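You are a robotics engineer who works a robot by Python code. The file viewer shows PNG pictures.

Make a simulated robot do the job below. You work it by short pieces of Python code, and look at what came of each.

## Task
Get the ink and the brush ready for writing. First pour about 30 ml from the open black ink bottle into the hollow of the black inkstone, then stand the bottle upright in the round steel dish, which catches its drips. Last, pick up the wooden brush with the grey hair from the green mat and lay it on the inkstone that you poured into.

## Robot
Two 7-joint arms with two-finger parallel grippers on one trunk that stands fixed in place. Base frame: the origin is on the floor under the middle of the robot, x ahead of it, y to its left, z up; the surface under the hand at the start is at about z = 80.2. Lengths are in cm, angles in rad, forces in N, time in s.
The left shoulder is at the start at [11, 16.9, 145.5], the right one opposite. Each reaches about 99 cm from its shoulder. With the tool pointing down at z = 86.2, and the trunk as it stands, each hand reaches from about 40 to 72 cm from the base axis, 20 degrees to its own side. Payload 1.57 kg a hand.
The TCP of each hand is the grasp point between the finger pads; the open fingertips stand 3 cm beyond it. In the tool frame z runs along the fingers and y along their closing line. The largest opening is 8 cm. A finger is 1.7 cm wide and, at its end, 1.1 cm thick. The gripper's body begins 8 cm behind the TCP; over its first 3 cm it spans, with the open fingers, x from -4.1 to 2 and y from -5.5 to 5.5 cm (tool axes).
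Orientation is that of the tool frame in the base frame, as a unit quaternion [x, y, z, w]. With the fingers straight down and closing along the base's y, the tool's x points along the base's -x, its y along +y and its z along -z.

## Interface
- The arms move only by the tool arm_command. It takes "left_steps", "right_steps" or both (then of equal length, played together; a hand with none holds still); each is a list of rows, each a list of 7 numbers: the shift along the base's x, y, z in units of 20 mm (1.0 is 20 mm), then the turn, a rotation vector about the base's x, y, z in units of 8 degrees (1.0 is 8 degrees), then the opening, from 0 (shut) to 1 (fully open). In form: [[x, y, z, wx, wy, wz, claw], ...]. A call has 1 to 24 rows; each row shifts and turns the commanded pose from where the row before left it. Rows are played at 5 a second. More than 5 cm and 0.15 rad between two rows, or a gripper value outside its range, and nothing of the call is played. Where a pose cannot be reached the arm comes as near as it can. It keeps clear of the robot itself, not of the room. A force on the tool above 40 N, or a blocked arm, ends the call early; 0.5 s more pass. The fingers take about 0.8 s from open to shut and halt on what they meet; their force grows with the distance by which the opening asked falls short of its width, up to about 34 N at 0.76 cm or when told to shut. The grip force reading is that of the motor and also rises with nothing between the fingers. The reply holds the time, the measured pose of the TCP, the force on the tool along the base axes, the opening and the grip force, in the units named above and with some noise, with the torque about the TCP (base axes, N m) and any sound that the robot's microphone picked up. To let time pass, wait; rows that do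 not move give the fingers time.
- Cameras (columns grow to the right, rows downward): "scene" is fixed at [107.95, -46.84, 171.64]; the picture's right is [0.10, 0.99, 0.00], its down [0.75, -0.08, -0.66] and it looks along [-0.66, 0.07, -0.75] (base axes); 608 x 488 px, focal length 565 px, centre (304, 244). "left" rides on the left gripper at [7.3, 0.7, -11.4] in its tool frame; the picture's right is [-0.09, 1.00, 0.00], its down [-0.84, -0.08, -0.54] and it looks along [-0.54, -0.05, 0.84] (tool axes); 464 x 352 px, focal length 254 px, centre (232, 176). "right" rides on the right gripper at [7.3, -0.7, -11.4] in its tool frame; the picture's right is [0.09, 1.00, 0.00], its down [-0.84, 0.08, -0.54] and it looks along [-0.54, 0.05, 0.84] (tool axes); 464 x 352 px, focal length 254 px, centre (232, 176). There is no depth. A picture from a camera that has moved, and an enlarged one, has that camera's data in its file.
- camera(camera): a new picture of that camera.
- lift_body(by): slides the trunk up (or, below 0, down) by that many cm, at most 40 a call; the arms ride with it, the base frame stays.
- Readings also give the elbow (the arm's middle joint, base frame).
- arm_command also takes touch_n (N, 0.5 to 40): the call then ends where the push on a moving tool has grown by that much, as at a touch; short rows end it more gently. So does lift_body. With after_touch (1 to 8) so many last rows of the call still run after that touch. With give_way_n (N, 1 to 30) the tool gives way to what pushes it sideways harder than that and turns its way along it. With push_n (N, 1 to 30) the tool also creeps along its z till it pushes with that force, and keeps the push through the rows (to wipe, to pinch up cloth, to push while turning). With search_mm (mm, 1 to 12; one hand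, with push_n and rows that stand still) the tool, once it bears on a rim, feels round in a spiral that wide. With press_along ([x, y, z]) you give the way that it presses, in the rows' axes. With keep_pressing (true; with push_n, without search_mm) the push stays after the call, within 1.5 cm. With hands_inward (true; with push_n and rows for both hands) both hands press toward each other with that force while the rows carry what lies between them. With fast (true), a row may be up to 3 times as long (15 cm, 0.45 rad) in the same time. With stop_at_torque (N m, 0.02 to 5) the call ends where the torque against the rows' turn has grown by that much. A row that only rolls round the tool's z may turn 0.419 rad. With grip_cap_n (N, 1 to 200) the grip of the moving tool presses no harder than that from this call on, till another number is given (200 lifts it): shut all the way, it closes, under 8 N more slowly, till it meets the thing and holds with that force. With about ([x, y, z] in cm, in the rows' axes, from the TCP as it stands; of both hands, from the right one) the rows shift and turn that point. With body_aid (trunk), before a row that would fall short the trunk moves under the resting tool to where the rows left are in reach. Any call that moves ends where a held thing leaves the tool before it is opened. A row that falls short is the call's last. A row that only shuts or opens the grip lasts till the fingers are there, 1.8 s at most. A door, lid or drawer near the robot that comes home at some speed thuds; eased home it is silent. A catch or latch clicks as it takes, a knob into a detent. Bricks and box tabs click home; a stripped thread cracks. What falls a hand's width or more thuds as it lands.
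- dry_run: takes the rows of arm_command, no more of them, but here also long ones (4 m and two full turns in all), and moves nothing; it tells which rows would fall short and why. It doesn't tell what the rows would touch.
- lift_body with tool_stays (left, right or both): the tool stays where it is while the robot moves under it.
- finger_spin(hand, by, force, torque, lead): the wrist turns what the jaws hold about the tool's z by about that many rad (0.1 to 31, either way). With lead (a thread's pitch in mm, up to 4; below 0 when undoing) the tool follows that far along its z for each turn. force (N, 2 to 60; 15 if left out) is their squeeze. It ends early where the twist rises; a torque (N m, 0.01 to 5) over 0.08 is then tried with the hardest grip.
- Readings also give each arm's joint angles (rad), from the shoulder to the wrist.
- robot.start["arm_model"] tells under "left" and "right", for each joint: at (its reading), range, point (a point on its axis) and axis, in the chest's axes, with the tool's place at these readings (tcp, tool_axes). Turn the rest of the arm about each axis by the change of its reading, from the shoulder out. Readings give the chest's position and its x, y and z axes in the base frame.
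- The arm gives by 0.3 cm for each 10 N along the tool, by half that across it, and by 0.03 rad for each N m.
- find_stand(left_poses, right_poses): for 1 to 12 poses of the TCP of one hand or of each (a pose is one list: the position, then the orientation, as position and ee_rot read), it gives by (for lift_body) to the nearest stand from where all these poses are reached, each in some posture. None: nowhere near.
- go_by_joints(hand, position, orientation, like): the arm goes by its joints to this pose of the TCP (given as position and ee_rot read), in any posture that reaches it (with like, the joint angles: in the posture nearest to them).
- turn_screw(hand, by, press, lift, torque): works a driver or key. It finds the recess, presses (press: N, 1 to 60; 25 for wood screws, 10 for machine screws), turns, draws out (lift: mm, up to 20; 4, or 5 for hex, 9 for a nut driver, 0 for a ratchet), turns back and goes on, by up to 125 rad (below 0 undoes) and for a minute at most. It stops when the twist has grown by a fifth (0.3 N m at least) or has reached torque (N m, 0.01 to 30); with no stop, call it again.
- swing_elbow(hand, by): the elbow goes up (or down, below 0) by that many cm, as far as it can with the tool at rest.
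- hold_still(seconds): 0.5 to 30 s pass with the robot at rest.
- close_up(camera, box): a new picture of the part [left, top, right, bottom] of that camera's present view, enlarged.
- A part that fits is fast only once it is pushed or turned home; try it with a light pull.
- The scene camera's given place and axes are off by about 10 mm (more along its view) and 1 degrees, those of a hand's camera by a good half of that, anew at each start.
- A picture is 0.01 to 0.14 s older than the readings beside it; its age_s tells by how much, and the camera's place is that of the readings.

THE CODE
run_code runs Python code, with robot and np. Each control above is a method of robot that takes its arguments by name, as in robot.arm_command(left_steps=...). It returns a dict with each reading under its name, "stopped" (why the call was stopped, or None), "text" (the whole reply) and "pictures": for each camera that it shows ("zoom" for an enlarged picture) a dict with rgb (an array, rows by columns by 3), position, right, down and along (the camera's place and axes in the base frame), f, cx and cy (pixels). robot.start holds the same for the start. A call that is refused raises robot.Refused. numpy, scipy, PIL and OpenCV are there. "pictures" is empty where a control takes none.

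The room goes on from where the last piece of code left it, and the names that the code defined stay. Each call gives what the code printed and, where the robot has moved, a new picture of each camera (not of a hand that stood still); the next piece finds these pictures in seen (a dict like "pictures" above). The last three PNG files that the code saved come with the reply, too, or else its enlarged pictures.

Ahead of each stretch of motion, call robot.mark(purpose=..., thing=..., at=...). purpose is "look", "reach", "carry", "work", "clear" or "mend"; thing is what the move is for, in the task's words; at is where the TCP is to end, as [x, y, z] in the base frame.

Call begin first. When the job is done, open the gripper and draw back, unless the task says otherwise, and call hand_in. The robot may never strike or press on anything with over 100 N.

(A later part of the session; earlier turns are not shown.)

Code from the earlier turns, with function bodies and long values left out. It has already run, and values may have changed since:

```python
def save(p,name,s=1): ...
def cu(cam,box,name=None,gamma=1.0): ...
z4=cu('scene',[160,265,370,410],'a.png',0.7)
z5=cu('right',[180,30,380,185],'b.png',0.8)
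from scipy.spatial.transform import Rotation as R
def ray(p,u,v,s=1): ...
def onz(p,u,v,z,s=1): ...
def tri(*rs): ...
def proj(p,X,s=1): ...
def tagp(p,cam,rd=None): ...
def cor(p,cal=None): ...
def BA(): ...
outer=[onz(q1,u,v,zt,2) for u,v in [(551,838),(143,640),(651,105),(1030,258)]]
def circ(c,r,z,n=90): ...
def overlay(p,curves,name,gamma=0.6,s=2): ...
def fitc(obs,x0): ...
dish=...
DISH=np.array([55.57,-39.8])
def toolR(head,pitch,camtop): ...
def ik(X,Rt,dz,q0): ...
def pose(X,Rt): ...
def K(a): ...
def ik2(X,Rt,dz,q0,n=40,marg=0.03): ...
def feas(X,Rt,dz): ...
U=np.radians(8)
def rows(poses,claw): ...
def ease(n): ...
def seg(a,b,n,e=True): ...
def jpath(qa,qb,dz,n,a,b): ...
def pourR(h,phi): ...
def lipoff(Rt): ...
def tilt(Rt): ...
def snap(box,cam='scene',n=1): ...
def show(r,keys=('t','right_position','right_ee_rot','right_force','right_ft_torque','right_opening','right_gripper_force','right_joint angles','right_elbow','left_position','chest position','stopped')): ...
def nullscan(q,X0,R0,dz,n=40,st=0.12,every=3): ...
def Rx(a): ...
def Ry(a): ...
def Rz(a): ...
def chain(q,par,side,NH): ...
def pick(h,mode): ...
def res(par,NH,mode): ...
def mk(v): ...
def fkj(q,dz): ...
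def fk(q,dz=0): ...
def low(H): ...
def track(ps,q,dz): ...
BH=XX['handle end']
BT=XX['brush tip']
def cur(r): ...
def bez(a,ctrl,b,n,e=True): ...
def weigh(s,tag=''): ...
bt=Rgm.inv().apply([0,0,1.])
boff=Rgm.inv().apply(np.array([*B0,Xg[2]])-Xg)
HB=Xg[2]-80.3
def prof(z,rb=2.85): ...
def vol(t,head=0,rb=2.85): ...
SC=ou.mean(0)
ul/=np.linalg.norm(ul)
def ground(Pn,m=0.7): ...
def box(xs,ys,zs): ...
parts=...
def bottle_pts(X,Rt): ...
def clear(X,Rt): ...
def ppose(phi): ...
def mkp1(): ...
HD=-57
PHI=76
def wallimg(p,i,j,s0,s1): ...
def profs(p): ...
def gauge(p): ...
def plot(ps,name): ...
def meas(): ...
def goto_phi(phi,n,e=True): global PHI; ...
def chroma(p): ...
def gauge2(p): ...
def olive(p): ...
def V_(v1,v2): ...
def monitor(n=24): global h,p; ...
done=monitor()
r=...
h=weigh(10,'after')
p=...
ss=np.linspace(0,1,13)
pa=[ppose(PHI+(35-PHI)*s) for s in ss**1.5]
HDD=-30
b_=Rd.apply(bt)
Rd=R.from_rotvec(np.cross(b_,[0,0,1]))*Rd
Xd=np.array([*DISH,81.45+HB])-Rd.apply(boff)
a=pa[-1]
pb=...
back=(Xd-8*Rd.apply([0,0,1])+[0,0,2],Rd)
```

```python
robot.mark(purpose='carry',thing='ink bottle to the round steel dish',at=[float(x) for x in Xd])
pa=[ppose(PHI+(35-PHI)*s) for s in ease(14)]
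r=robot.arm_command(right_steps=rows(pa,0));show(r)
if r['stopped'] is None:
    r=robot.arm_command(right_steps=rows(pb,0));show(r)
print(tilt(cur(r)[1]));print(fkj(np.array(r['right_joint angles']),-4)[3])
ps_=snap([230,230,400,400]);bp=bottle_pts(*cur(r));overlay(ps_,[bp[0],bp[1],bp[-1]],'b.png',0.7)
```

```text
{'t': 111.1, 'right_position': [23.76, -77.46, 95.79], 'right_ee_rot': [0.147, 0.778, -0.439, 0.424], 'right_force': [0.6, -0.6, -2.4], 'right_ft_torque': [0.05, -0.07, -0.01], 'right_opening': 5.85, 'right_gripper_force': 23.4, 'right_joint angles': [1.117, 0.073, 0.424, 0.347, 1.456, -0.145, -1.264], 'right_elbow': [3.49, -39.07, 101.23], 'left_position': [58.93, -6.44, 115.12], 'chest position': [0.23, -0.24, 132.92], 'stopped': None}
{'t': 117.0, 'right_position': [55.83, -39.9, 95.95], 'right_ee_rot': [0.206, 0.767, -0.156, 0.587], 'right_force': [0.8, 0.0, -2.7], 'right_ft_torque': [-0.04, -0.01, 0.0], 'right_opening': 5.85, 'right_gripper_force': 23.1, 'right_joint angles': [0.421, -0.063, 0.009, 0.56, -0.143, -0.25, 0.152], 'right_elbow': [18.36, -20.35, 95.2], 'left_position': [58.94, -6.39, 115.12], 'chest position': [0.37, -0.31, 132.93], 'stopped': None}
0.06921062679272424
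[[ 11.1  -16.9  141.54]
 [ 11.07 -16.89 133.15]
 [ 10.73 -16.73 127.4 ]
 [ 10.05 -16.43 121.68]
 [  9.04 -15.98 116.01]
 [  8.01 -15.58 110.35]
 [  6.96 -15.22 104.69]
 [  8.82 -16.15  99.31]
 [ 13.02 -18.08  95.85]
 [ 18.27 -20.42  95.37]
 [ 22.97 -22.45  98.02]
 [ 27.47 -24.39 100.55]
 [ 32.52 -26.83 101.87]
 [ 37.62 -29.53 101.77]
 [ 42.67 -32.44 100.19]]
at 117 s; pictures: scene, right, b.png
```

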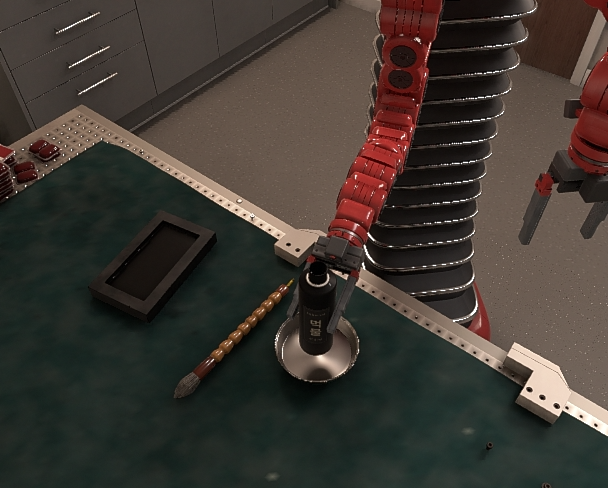

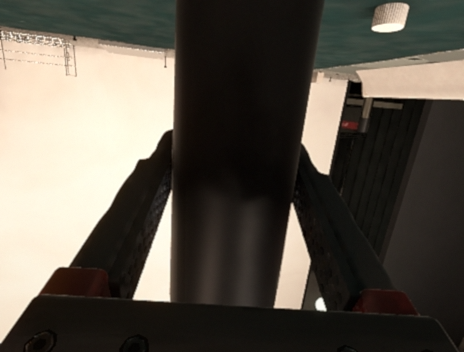

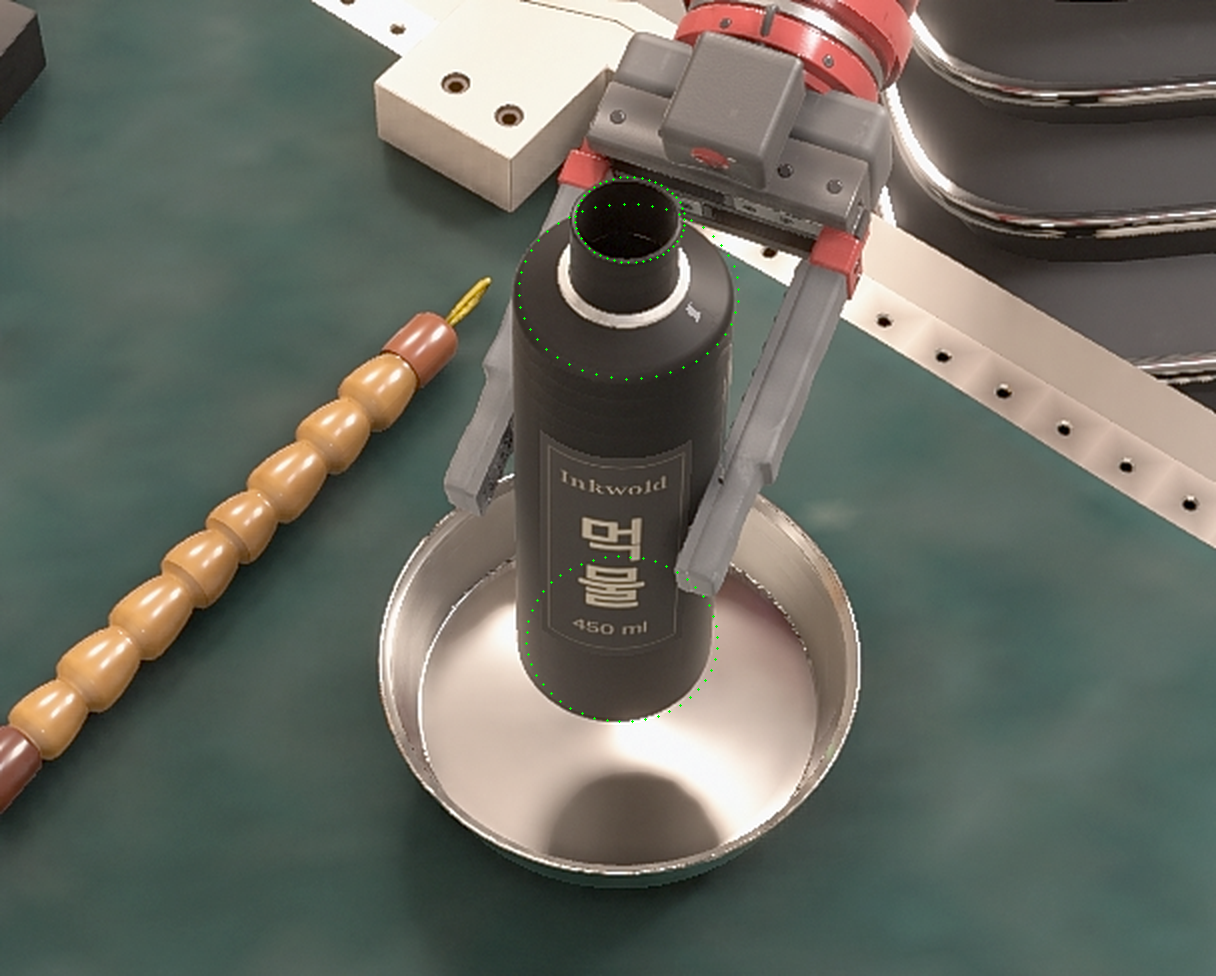

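```python
st=[0.5]*6+[0.25]*2+[0.12]*14
r=robot.arm_command(right_steps=[[0,0,-s/2,0,0,0,0] for s in st],touch_n=2.5);print(r['text'])
ps_=snap([230,230,400,400]);bp=bottle_pts(*cur(r));overlay(ps_,[bp[0],bp[1],bp[-1]],'b.png',0.7)
```

```text
t: 120.0
left_position: [58.95, -6.39, 115.1]
left_ee_rot: [0.0, 1.0, 0.001, -0.002]
left_force: [0.5, -0.4, -0.2]
left_ft_torque: [-0.02, 0.0, 0.0]
left_opening: 8.0
left_gripper_force: 0.0
left_joint angles: [0.459, 0.644, -0.564, 0.093, 0.37, -0.689, 0.826]
left_elbow: [45.52, 7.51, 136.7]
right_position: [55.87, -40.04, 92.21]
right_ee_rot: [0.206, 0.768, -0.156, 0.587]
right_force: [-0.1, -0.3, -2.3]
right_ft_torque: [-0.02, -0.02, -0.01]
right_opening: 5.85
right_gripper_force: 23.1
right_joint angles: [0.428, -0.065, -0.005, 0.522, -0.164, -0.197, 0.155]
right_elbow: [17.8, -19.88, 94.34]
right joints allow a turn about the tool's z of: [4.538, -4.538]
trunk travel left (down, up): [-72.9, 16.1]
chest position: [0.38, -0.31, 132.92]
chest axes: [[1.0, 0.0, -0.0027], [0.0, 1.0, 0.0007], [0.0027, -0.0007, 1.0]]
stopped in row 13 (right hand): the force on the tool changed by as much as was asked; the commanded pose now lies on the row's line, as far along as the tool got
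at 120 s; pictures: scene, right, b.png
```

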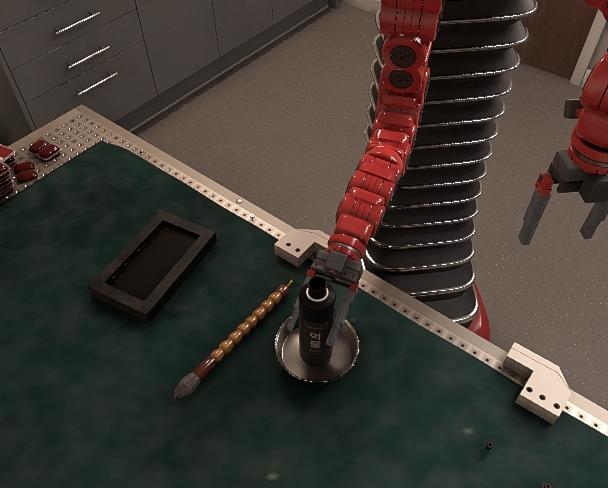

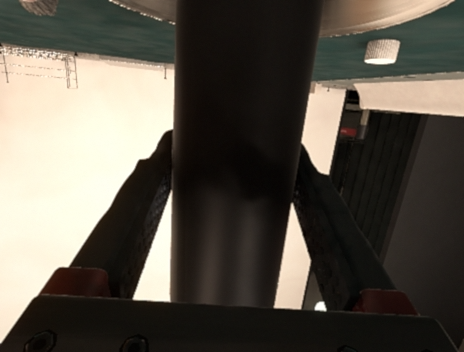

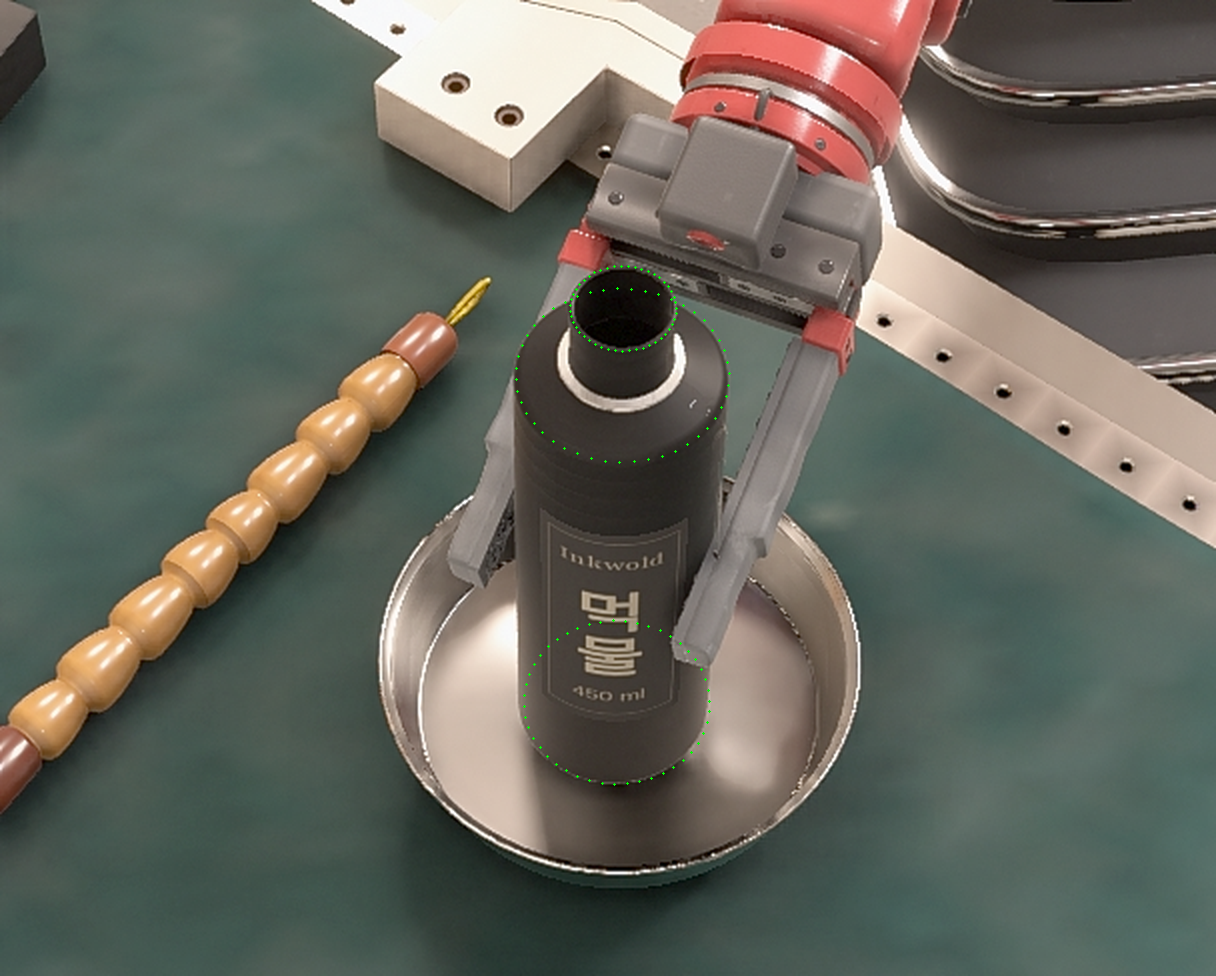

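```python
q4=cor(z4);q5=cor(z5)
ub=(BT-BH);ub[2]=0;ub/=np.linalg.norm(ub);nb=np.array([-ub[1],ub[0],0])
edges={'cap':[(688,198),(730,238)],'b1':[(630,253),(683,294)],'b3':[(538,342),(590,385)],'b4':[(497,385),(547,428)],'b5':[(450,428),(502,472)],'b6':[(398,480),(451,523)],'b8':[(297,580),(349,624)],'fer0':[(285,600),(326,634)],'fer1':[(194,682),(240,733)],'hair':[(125,730),(190,803)]}
for k,(e1,e2) in edges.items():
    A_=onz(q4,*e1,81.35,2)-BH;B_=onz(q4,*e2,81.35,2)-BH;print(k,round((A_+B_)@ub/2,2),round((A_+B_)@nb/2,2),round((B_-A_)@nb,2))
hb=np.degrees(np.arctan2(ub[1],ub[0]));Rb=toolR(hb,90,False)
SG=13.4
GB=BH+ub*SG;GB[2]=83.65
a=cur(r);hz=a[1].apply([0,0,1]);hz[2]=0;hz/=np.linalg.norm(hz)
bk=(a[0]-7.5*hz+[0,0,1.5],a[1])
pc=seg(a,bk,8)
pd=bez(bk,[bk[0]+[-7,-1,1],GB+[-6,2,11]],(GB+[0,0,5],Rb),22)
def bclear(X,Rt):
    Pn=X+Rt.apply(np.vstack([box((-.9,.9),(-5.5,-4),(-8,3)),box((-.9,.9),(4,5.5),(-8,3)),*[parts[k] for k in ('body','blk','cam','wrist')]]))
    d=np.hypot(np.maximum(np.linalg.norm(Pn[:,:2]-DISH,axis=1)-2.95,0),np.maximum(Pn[:,2]-102.3,0));return round(d.min(),1),round(Pn[:,2].min(),1)
for x in (pc+pd)[::2]: print(x[0],bclear(*x))
print(robot.dry_run(right_steps=rows(pc[::2]+pd[2::2]+[(GB,Rb)],0))['text'])
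print(track(pc+pd+[(GB,Rb)],np.array(r['right_joint angles']),-4))
```

```text
cap 1.36 -0.03 2.23
b1 4.25 0.05 2.52
b3 8.93 -0.01 2.49
b4 11.05 0.01 2.42
b5 13.23 -0.05 2.47
b6 15.69 -0.05 2.44
b8 20.34 -0.07 2.39
fer0 21.06 -0.13 1.86
fer1 24.99 -0.08 2.36
hair 27.5 -0.1 3.31
[ 55.87 -40.04  92.21] (np.float64(1.1), np.float64(85.7))
[ 54.85 -39.46  92.44] (np.float64(1.0), np.float64(85.9))
[ 52.62 -38.17  92.96] (np.float64(1.0), np.float64(86.4))
[ 50.38 -36.89  93.48] (np.float64(1.9), np.float64(86.9))
[ 49.37 -36.3   93.71] (np.float64(2.7), np.float64(87.2))
[ 49.24 -36.32  93.73] (np.float64(2.7), np.float64(87.3))
[ 48.36 -36.55  93.85] (np.float64(2.7), np.float64(88.1))
[ 47.02 -37.31  94.04] (np.float64(2.8), np.float64(89.6))
[ 45.68 -38.91  94.18] (np.float64(2.8), np.float64(91.6))
[ 44.76 -41.37  94.14] (np.float64(2.5), np.float64(91.2))
[ 44.51 -44.42  93.8 ] (np.float64(3.0), np.float64(90.6))
[ 44.96 -47.51  93.08] (np.float64(4.2), np.float64(89.8))
[ 45.99 -50.13  92.  ] (np.float64(5.5), np.float64(88.7))
[ 47.3  -51.93  90.72] (np.float64(6.2), np.float64(87.5))
[ 48.53 -52.89  89.52] (np.float64(6.0), np.float64(86.4))
[ 49.29 -53.24  88.76] (np.float64(6.0), np.float64(85.7))
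right hand would fall short: row 7, 8, 9, 10, 11, 12, 13 (row 7: joint 4 at its end (1 is at the shoulder); short by 1.4 cm and 0.087 rad; another posture of the arm reaches the last pose; with body_aid the robot looks for a place from which the rows are in reach)
(array([ 0.24,  0.27,  0.39,  0.21,  0.51, -0.6 ,  0.05]), np.float64(3.21), array([ 17.91, -19.89,  94.2 ]))
at 120 s; pictures: scene
```

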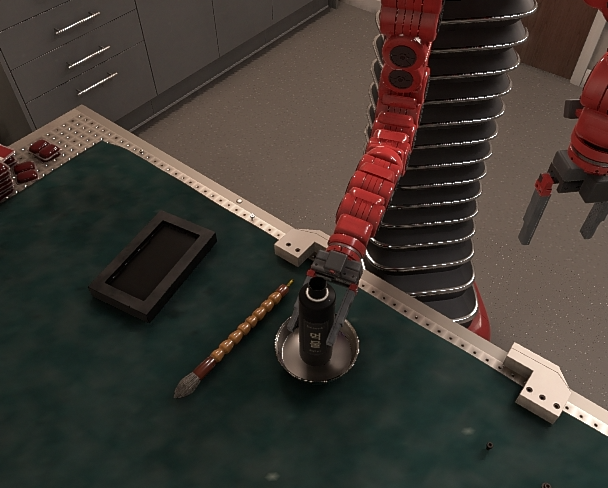

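```python
bk=(a[0]-7.2*hz+[0,0,0.3],a[1]);pc=seg(a,bk,8)
er=(a[1]*toolR(-30,15,False).inv()).as_rotvec()
def mkpd(c1,c2,pw,zt=5):
    tt=np.linspace(0,1,25);sp=tt**pw;sp=sp*sp*(3-2*sp)
    pd=bez(bk,[bk[0]+c1,GB+c2],(GB+[0,0,zt],Rb),24)
    return [(p,R.from_rotvec(er*(1-s))*toolR(-30+(hb+30)*s,15+75*u,False)) for (p,_),s,u in zip(pd,ease(24),sp)]
for c1,c2,pw in [([-7,-3,0],[-5,0,8],1.4),([-6,-4,-1],[-5,-1,7],1.6),([-6,-4,-1],[-5,-1,7],1.3)]:
    pd=mkpd(c1,c2,pw)
    print(np.array([bclear(*x) for x in pd]).min(0),np.linalg.norm(np.array(rows(pd,1))[:,3:6],axis=1).max()*U)
    print(robot.dry_run(right_steps=rows(pc[::2]+pd[2::2]+[(GB,Rb)],0))['text'])
    print(track(pc+pd+[(GB,Rb)],np.array(r['right_joint angles']),-4))
```

```text
[ 1.6 85.6] 0.09627787982188478
every row is in reach
(array([ 0.36,  0.27,  0.31,  0.24,  0.43, -0.62,  0.07]), np.float64(0.02), array([ 17.65, -19.74,  94.2 ]))
[ 1.  85.6] 0.10411431023935294
every row is in reach
(array([ 0.36,  0.27,  0.31,  0.24,  0.43, -0.62,  0.07]), np.float64(0.02), array([ 17.65, -19.74,  94.2 ]))
[ 1.  85.6] 0.09249281227959287
every row is in reach
(array([ 0.36,  0.27,  0.31,  0.24,  0.43, -0.62,  0.07]), np.float64(0.02), array([ 17.65, -19.74,  94.2 ]))
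at 120 s; pictures: scene
```

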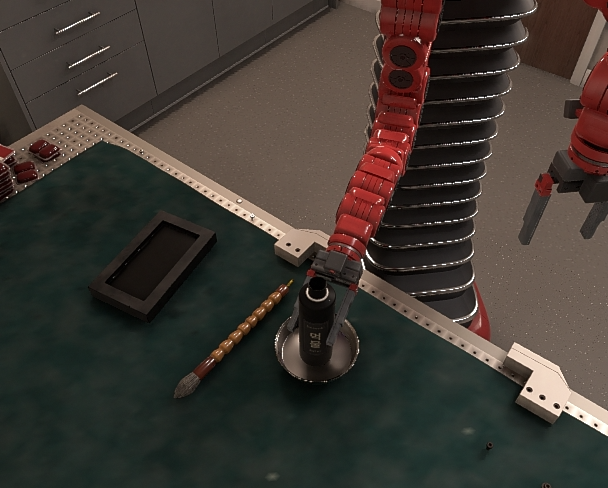

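```python
r=robot.arm_command(right_steps=[[0,0,-0.06,0,0,0,0]]);show(r)
robot.mark(purpose='clear',thing='ink bottle',at=[float(x) for x in bk[0]])
r=robot.arm_command(right_steps=[[0,0,0,0,0,0,1]]);show(r)
a=cur(r);bk=(a[0]-7.8*hz+[0,0,0.3],a[1]);pc=seg(a,bk,8)
if r['right_opening']>7.8:
    r=robot.arm_command(right_steps=rows(pc,1));show(r)
bk=cur(r);er=(bk[1]*toolR(-30,15,False).inv()).as_rotvec()
pd=mkpd([-7,-2.5,0],[-5,0,8],1.4)
print(np.array([bclear(*x) for x in pd]).min(0));print(robot.dry_run(right_steps=rows(pd,0.6))['text'])
```

```text
{'t': 120.6, 'right_position': [55.88, -39.99, 92.22], 'right_ee_rot': [0.205, 0.767, -0.156, 0.588], 'right_force': [0.9, -0.3, -0.5], 'right_ft_torque': [-0.01, -0.01, 0.05], 'right_opening': 5.85, 'right_gripper_force': 23.2, 'right_joint angles': [0.428, -0.065, -0.007, 0.52, -0.169, -0.194, 0.155], 'right_elbow': [17.8, -19.88, 94.34], 'left_position': [58.9, -6.36, 114.98], 'chest position': [0.34, -0.29, 132.94], 'stopped': None}
{'t': 121.4, 'right_position': [55.79, -39.94, 92.03], 'right_ee_rot': [0.206, 0.767, -0.157, 0.587], 'right_force': [0.1, 0.0, -0.2], 'right_ft_torque': [0.0, 0.04, 0.0], 'right_opening': 7.93, 'right_gripper_force': 0.0, 'right_joint angles': [0.426, -0.065, -0.009, 0.52, -0.171, -0.194, 0.154], 'right_elbow': [17.78, -19.9, 94.23], 'left_position': [58.91, -6.36, 114.97], 'chest position': [0.34, -0.29, 132.93], 'stopped': None}
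{'t': 123.5, 'right_position': [49.12, -36.01, 92.43], 'right_ee_rot': [0.206, 0.767, -0.157, 0.587], 'right_force': [0.1, -0.5, 0.3], 'right_ft_torque': [0.02, 0.0, 0.01], 'right_opening': 7.93, 'right_gripper_force': 0.1, 'right_joint angles': [0.386, -0.154, -0.042, 0.583, -0.216, -0.187, 0.14], 'right_elbow': [10.84, -15.76, 94.65], 'left_position': [58.91, -6.35, 114.97], 'chest position': [0.25, 0.04, 132.92], 'stopped': None}
[ 2.1 85.6]
every row is in reach
at 123 s; pictures: scene, right
```

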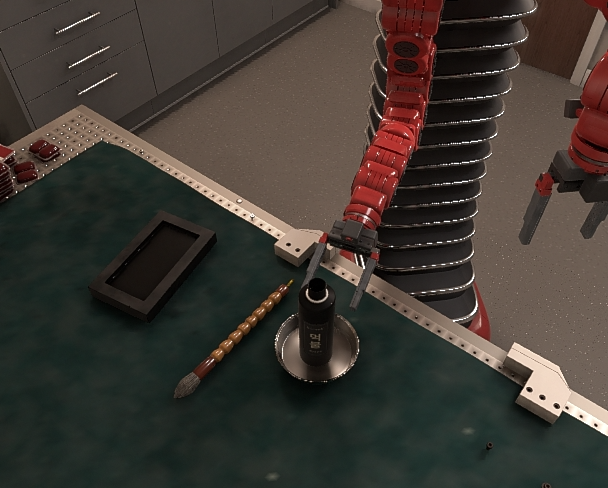

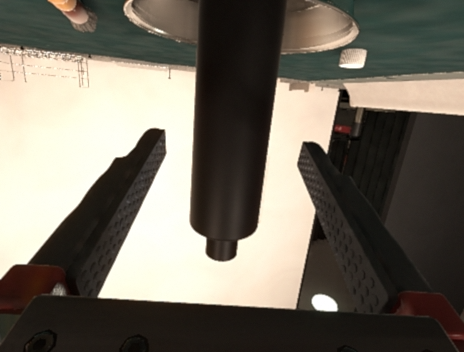

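```python
tips=np.array([[x,y,3] for x in(-.9,.9) for y in np.linspace(-5.2,5.2,21)])
cl=[round(float((np.linalg.norm((X+Rt.apply(tips))[:,:2]-DISH,axis=1)-2.95).min()),1) for X,Rt in pd];print(cl)
if min(cl)>1.4:
    robot.mark(purpose='reach',thing='wooden brush with the grey hair',at=[float(x) for x in GB])
    r=robot.arm_command(right_steps=rows(pd,[1]*4+[0.62]*20));show(r)
    pr=tagp(robot.camera(camera='right')['pictures']['right'],'right',r)
    line=np.array([BH+ub*s+nb*w for s in np.arange(0,30.6,0.5) for w in(-1.23,0,1.23)])
    cross=np.array([BH+ub*SG+nb*w for w in np.linspace(-2.5,2.5,40)])
    overlay(pr,[line,cross],'a.png',0.9)
    ps_=snap([130,200,370,410]);X,Rt=cur(r)
    overlay(ps_,[np.array([X+Rt.apply([sx*.85,sy*(r['right_opening']/2+.1),z]) for sx in(-1,1) for sy in (-1,1) for z in np.linspace(-6,3,19)]),cross],'b.png')
```

```text
[1.4, 1.5, 1.7, 1.9, 2.2, 2.5, 2.6, 2.5, 2.3, 2.2, 2.3, 2.7, 3.4, 4.2, 5.1, 5.8, 6.3, 6.7, 7.0, 7.1, 7.1, 7.0, 6.9, 6.8, 6.7]
at 123 s; pictures: none, as the robot has not moved
```

```python
robot.mark(purpose='reach',thing='wooden brush with the grey hair',at=[float(x) for x in GB])
r=robot.arm_command(right_steps=rows(pd,[1]*4+[0.62]*20));show(r)
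pr=tagp(robot.camera(camera='right')['pictures']['right'],'right',r)
line=np.array([BH+ub*s+nb*w for s in np.arange(0,30.6,0.5) for w in(-1.23,0,1.23)])
cross=np.array([BH+ub*SG+nb*w for w in np.linspace(-2.5,2.5,40)])
overlay(pr,[line,cross],'a.png',0.9)
ps_=snap([130,200,370,410]);X,Rt=cur(r)
overlay(ps_,[np.array([X+Rt.apply([sx*.85,sy*(r['right_opening']/2+.1),z]) for sx in(-1,1) for sy in (-1,1) for z in np.linspace(-6,3,19)]),cross],'b.png')
```

```text
{'t': 128.8, 'right_position': [49.37, -53.22, 88.64], 'right_ee_rot': [0.383, 0.924, 0.0, 0.003], 'right_force': [0.1, -0.7, 0.6], 'right_ft_torque': [0.0, 0.02, 0.01], 'right_opening': 4.82, 'right_gripper_force': 0.0, 'right_joint angles': [0.354, 0.269, 0.358, 0.288, 0.534, -0.675, 0.131], 'right_elbow': [33.69, -41.28, 110.95], 'left_position': [58.91, -6.53, 114.94], 'chest position': [0.24, -0.13, 132.91], 'stopped': None}
at 129 s; pictures: scene, right, a.png, b.png
```

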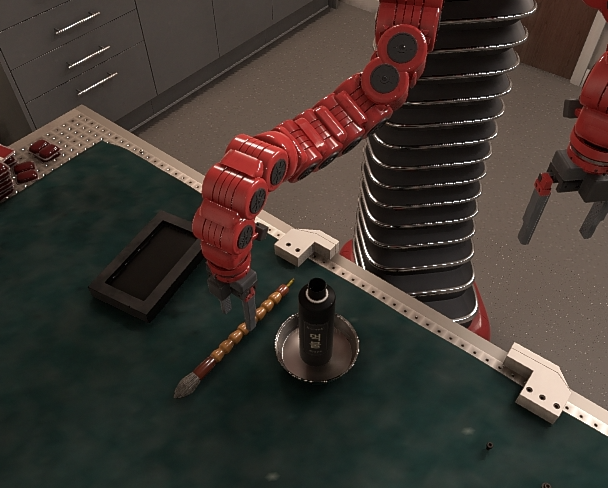

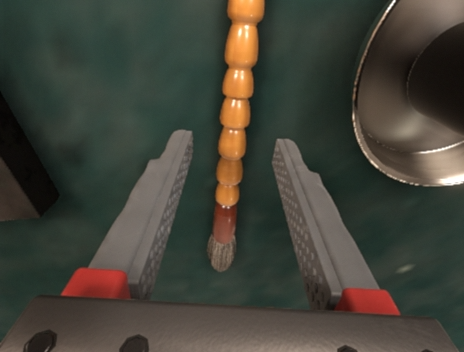

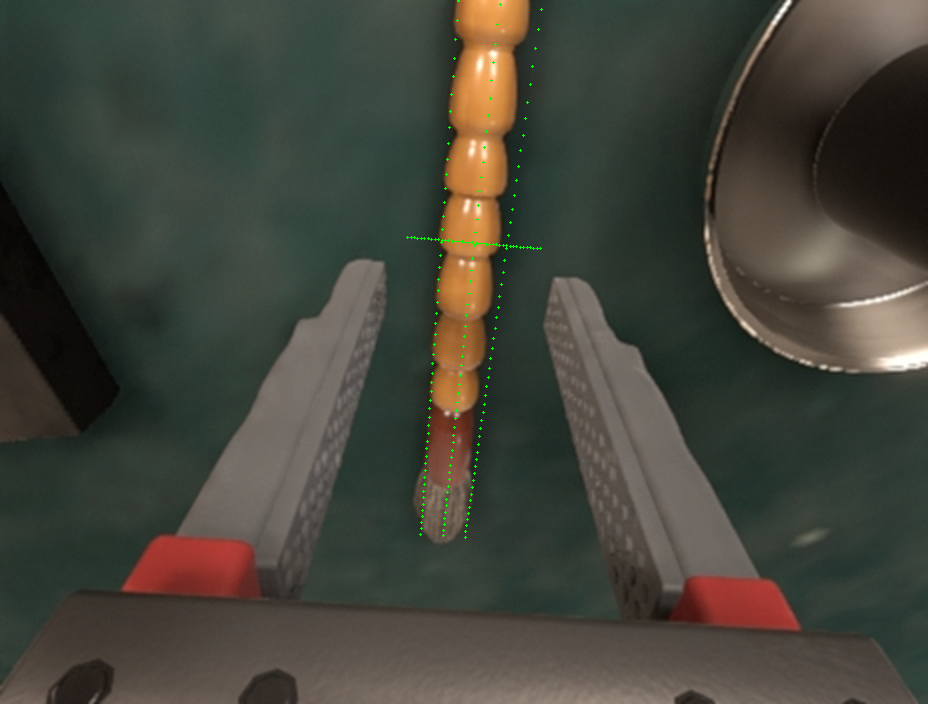

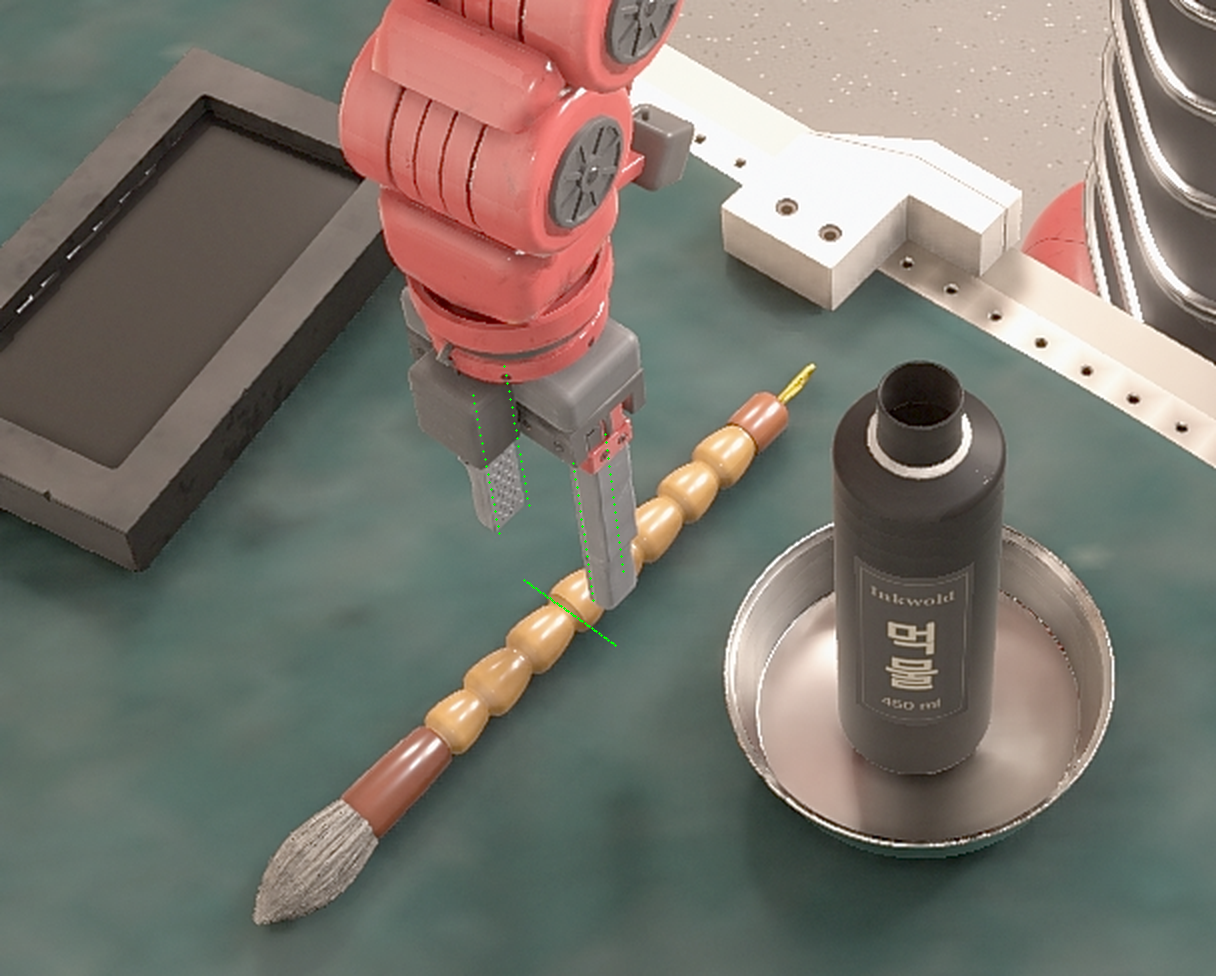

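```python
GB2=GB-0.1*nb
robot.mark(purpose='reach',thing='wooden brush with the grey hair',at=[float(x) for x in GB2])
r=robot.arm_command(right_steps=rows(seg(cur(r),(GB2,Rb),8),0.62),touch_n=5);show(r)
if r['stopped'] is None:
    r=robot.arm_command(right_steps=[[0,0,0,0,0,0,0]],grip_cap_n=18);show(r)
rb=r
hs=np.degrees(np.arctan2(ul[1],ul[0]));Rs=toolR(hs,90,False)
XS=np.array([*(SC+ul*(SG-12.7)),cur(r)[0][2]+3.1])
a=cur(r);pe=bez(a,[a[0]+[0,0,11],XS+[2,2,8]],(XS+[0,0,1.5],Rs),22)
for X,Rt in pe[::2]:
    Pn=X+Rt.apply(a[1].inv().apply(line-a[0]));print(X,round((Pn[:,2]-1.25-ground(Pn)).min(),1),round(np.linalg.norm(Pn[:,:2]-DISH,axis=1).min(),1))
print(robot.dry_run(right_steps=rows(pe+[(XS,Rs),(XS+[0,0,12],Rs)],0))['text'])
```

```text
{'t': 131.3, 'right_position': [49.31, -53.54, 83.61], 'right_ee_rot': [0.38, 0.925, 0.0, -0.004], 'right_force': [0.3, -0.7, 0.0], 'right_ft_torque': [0.02, -0.01, 0.0], 'right_opening': 4.82, 'right_gripper_force': 0.0, 'right_joint angles': [0.175, 0.279, 0.421, 0.188, 0.531, -0.586, 0.019], 'right_elbow': [34.77, -39.9, 110.39], 'left_position': [58.93, -6.5, 114.93], 'chest position': [0.34, -0.19, 132.97], 'stopped': None}
{'t': 133.2, 'right_position': [49.26, -53.57, 83.59], 'right_ee_rot': [0.38, 0.925, -0.001, -0.004], 'right_force': [-0.8, 0.7, 0.8], 'right_ft_torque': [-0.02, 0.03, -0.01], 'right_opening': 1.9, 'right_gripper_force': 15.5, 'right_joint angles': [0.173, 0.279, 0.422, 0.188, 0.529, -0.586, 0.017], 'right_elbow': [34.77, -39.9, 110.39], 'left_position': [58.91, -6.49, 114.93], 'chest position': [0.32, -0.18, 132.97], 'stopped': None}
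[ 49.26 -53.57  83.59] -0.3 12.7
[ 49.23 -53.59  84.34] 0.5 12.7
[ 48.92 -53.89  86.22] 2.3 13.2
[ 47.87 -54.9   88.55] 4.7 14.8
[ 45.8  -56.87  90.67] 6.8 17.7
[ 42.83 -59.7   92.09] 8.2 21.9
[ 39.44 -62.94  92.57] 8.7 26.6
[ 36.26 -65.98  92.15] 5.1 31.0
[ 33.82 -68.32  91.06] 4.0 34.3
[ 32.35 -69.74  89.74] 2.7 36.3
[ 31.7  -70.38  88.63] 1.6 37.2
[ 31.54 -70.55  88.19] 1.1 37.4
every row is in reach
at 133 s; pictures: scene, right
```

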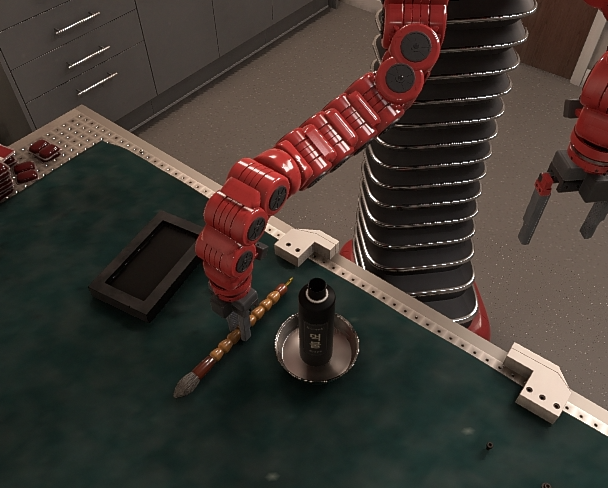

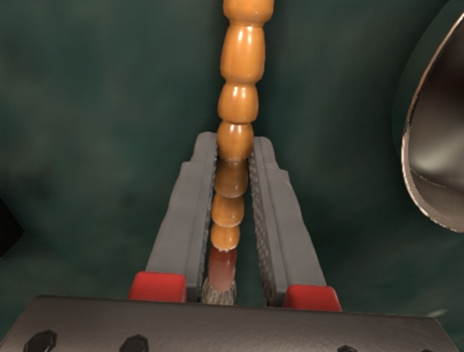

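```python
robot.mark(purpose='carry',thing='wooden brush onto the inkstone',at=[float(x) for x in XS])
pe=bez(a,[a[0]+[0,0,10],XS+[2,2,7]],(XS+[0,0,2],Rs),18)
r=robot.arm_command(right_steps=rows(pe,0));show(r)
X,Rt=cur(r);lt=a[1].inv().apply(line-a[0])
ps_=snap([70,175,240,330]);overlay(ps_,[X+Rt.apply(lt)],'b.png')
```

```text
{'t': 137.0, 'right_position': [31.62, -70.56, 88.76], 'right_ee_rot': [0.292, 0.956, -0.001, 0.0], 'right_force': [0.1, 1.0, -1.3], 'right_ft_torque': [-0.02, 0.0, -0.03], 'right_opening': 1.9, 'right_gripper_force': 16.4, 'right_joint angles': [0.654, 0.41, 0.372, 0.08, 0.229, -0.543, -0.763], 'right_elbow': [26.72, -51.34, 117.31], 'left_position': [58.94, -6.51, 114.93], 'chest position': [0.34, -0.35, 133.26], 'stopped': None}
at 137 s; pictures: scene, right, b.png
```

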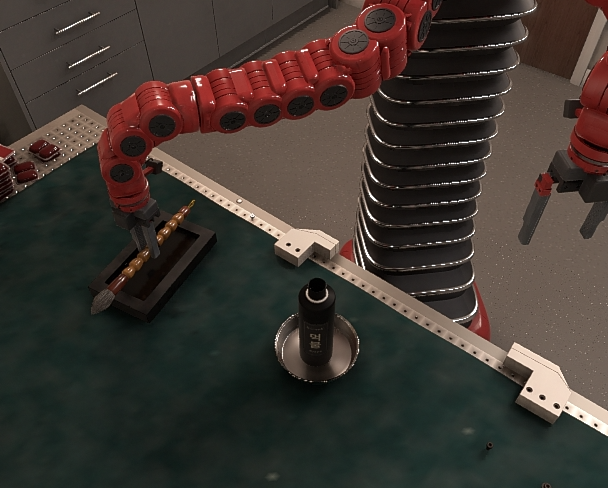

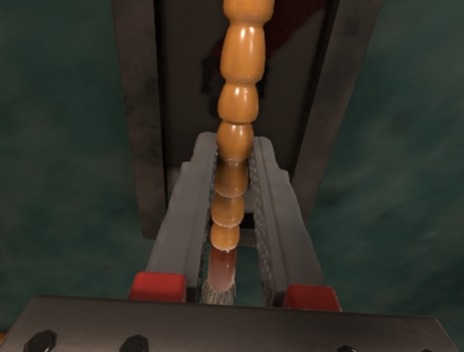

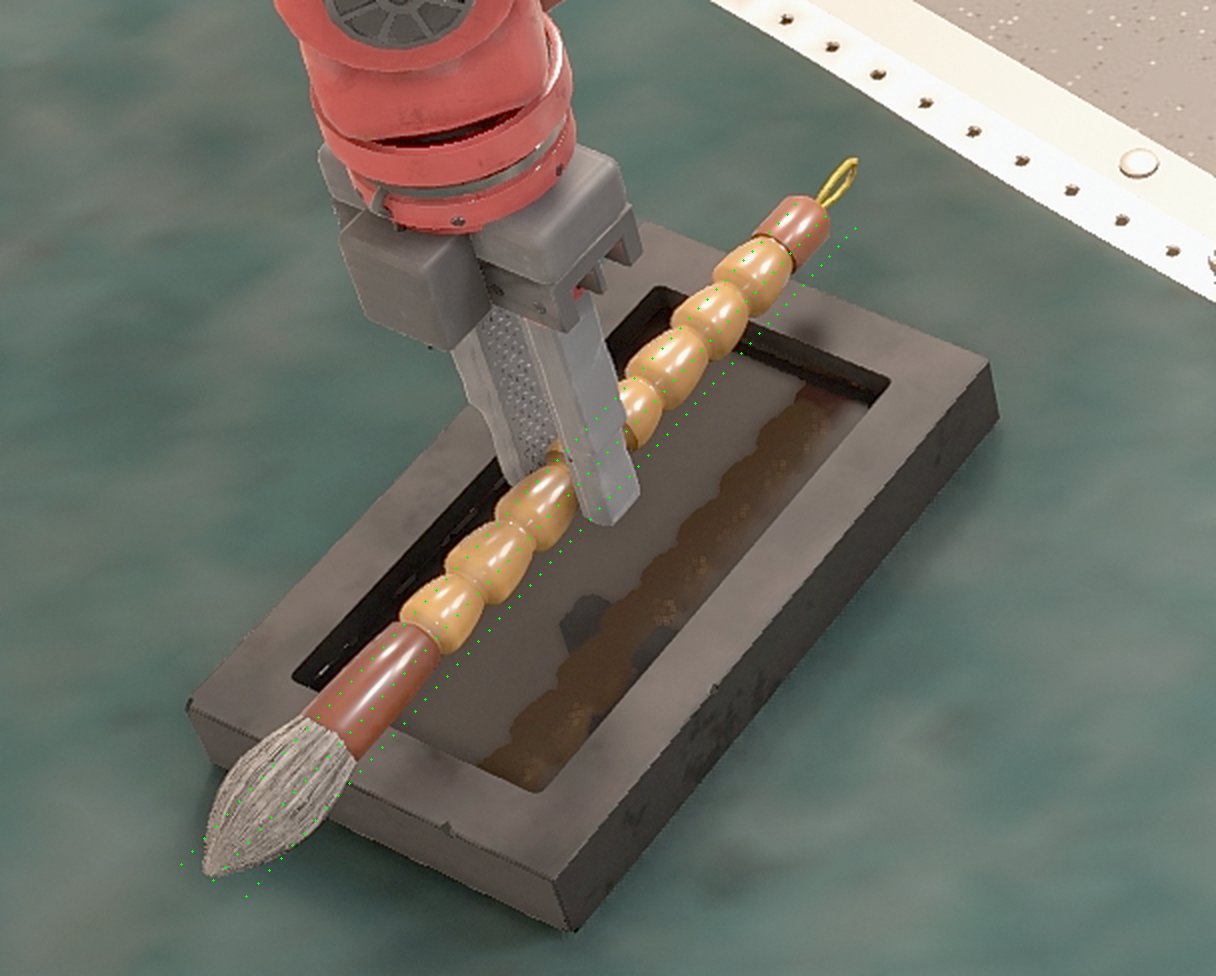

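```python
st=[0.4]*3+[0.2]*2+[0.08]*16
r=robot.arm_command(right_steps=[[0,0,-s/2,0,0,0,0] for s in st],touch_n=2);show(r)
ps_=snap([70,175,240,330]);overlay(ps_,[],'b.png')
```

```text
{'t': 139.9, 'right_position': [31.59, -70.46, 86.79], 'right_ee_rot': [0.291, 0.957, 0.001, 0.003], 'right_force': [0.0, -0.9, -0.9], 'right_ft_torque': [0.0, 0.03, 0.03], 'right_opening': 1.9, 'right_gripper_force': 16.7, 'right_joint angles': [0.691, 0.412, 0.344, 0.061, 0.218, -0.517, -0.764], 'right_elbow': [26.93, -51.68, 116.67], 'left_position': [58.93, -6.52, 114.92], 'chest position': [0.35, -0.35, 133.26], 'stopped': "stopped in row 12 (right hand): the force on the tool changed by as much as was asked; the commanded pose now lies on the row's line, as far along as the tool got"}
at 140 s; pictures: scene, right, b.png
```

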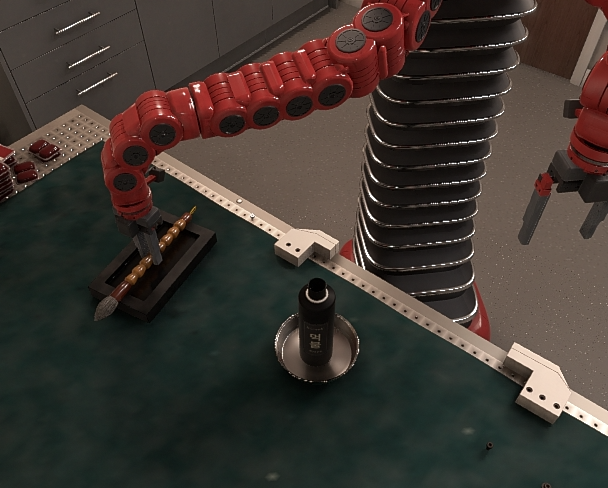

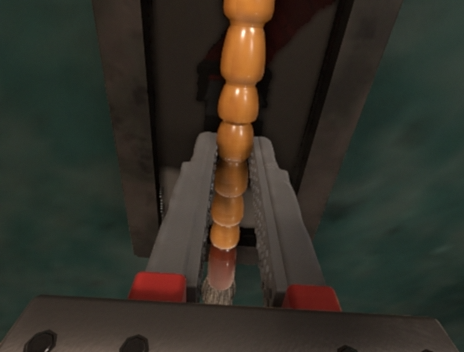

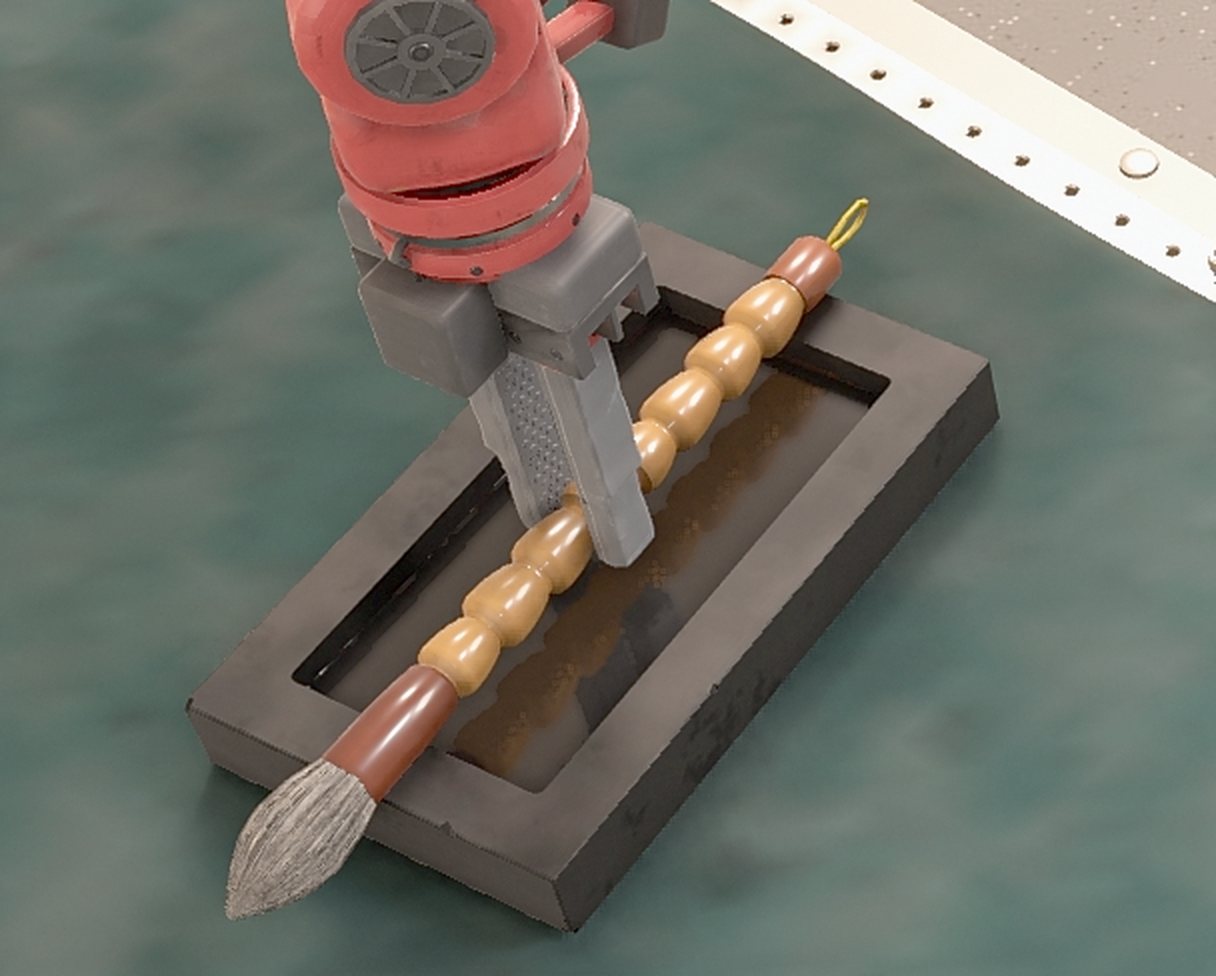

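```python
r=robot.arm_command(right_steps=[[0,0,-0.06,0,0,0,0]]);show(r)
robot.mark(purpose='clear',thing='wooden brush',at=[float(x) for x in XS+[-2,2,16]])
r=robot.arm_command(right_steps=[[0,0,0,0,0,0,c] for c in (0.24,0.3,0.36,0.44,0.52,0.62)]);show(r)
s1=snap([70,175,240,330]);overlay(s1,[],'b.png')
```

```text
{'t': 140.2, 'right_position': [31.61, -70.45, 86.78], 'right_ee_rot': [0.291, 0.957, 0.001, 0.003], 'right_force': [0.5, 0.1, 0.5], 'right_ft_torque': [0.01, 0.11, 0.03], 'right_opening': 1.9, 'right_gripper_force': 16.9, 'right_joint angles': [0.691, 0.412, 0.344, 0.061, 0.216, -0.517, -0.764], 'right_elbow': [27.31, -51.7, 116.49], 'left_position': [58.94, -6.49, 114.93], 'chest position': [0.34, -0.33, 133.26], 'stopped': None}
{'t': 143.2, 'right_position': [31.61, -70.5, 86.58], 'right_ee_rot': [0.291, 0.957, -0.001, 0.002], 'right_force': [0.1, 0.6, 0.3], 'right_ft_torque': [0.01, -0.03, -0.02], 'right_opening': 4.9, 'right_gripper_force': 0.0, 'right_joint angles': [0.7, 0.414, 0.339, 0.059, 0.211, -0.515, -0.764], 'right_elbow': [27.02, -51.87, 116.76], 'left_position': [58.93, -6.5, 114.93], 'chest position': [0.34, -0.34, 133.26], 'stopped': None}
at 143 s; pictures: scene, right, b.png
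```

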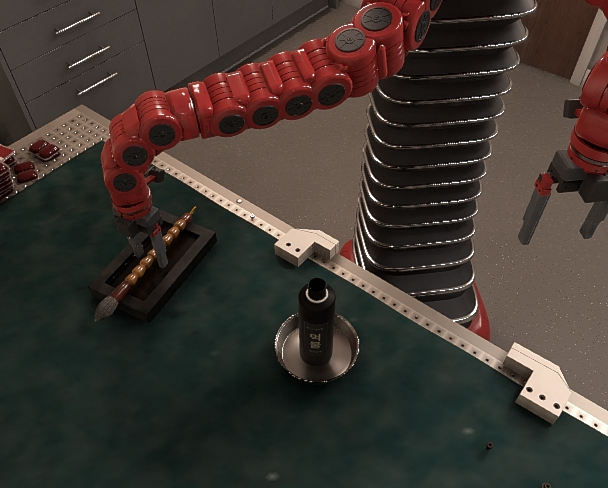

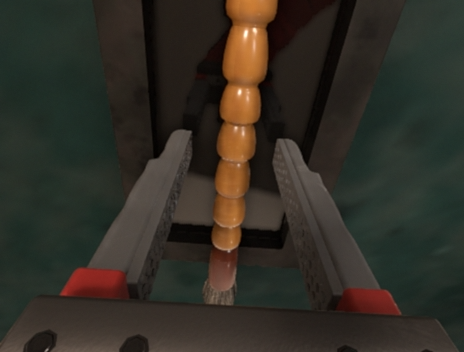

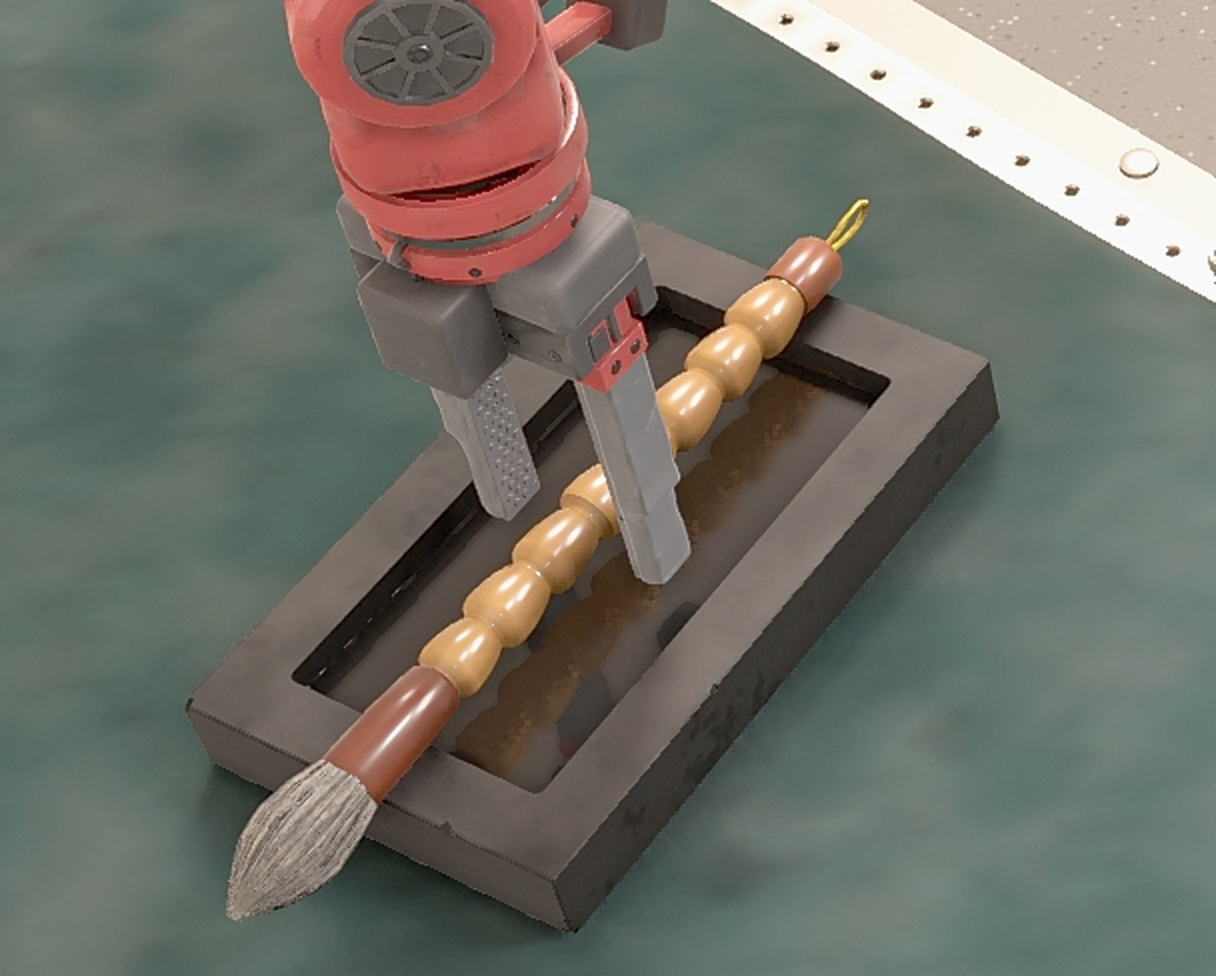

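```python
a=cur(r);up=seg(a,(a[0]+[0,0,17],a[1]),10);rw=rows(up,[0.62]*3+[1]*7)
t_=robot.dry_run(right_steps=rw)['text'];print(t_)
if 'every row' in t_:
    robot.mark(purpose='clear',thing='wooden brush',at=[float(x) for x in up[-1][0]])
    r=robot.arm_command(right_steps=rw);show(r)
s2=snap([70,175,240,330],n=2);overlay(s2,[np.array(outer)],'a.png')
overlay(snap([230,250,400,400]),[circ(dish,dish[3],dish[2])],'b.png',0.7)
```

```text
every row is in reach
{'t': 145.7, 'right_position': [31.65, -70.57, 103.55], 'right_ee_rot': [0.291, 0.957, -0.001, 0.002], 'right_force': [0.6, -0.3, -0.4], 'right_ft_torque': [0.02, -0.02, -0.03], 'right_opening': 8.01, 'right_gripper_force': 0.0, 'right_joint angles': [0.471, 0.565, 0.492, 0.031, -0.101, -0.588, -0.881], 'right_elbow': [29.01, -50.4, 130.03], 'left_position': [58.93, -6.51, 114.93], 'chest position': [0.35, -0.33, 133.3], 'stopped': None}
at 146 s; pictures: scene, right, a.png, b.png
```

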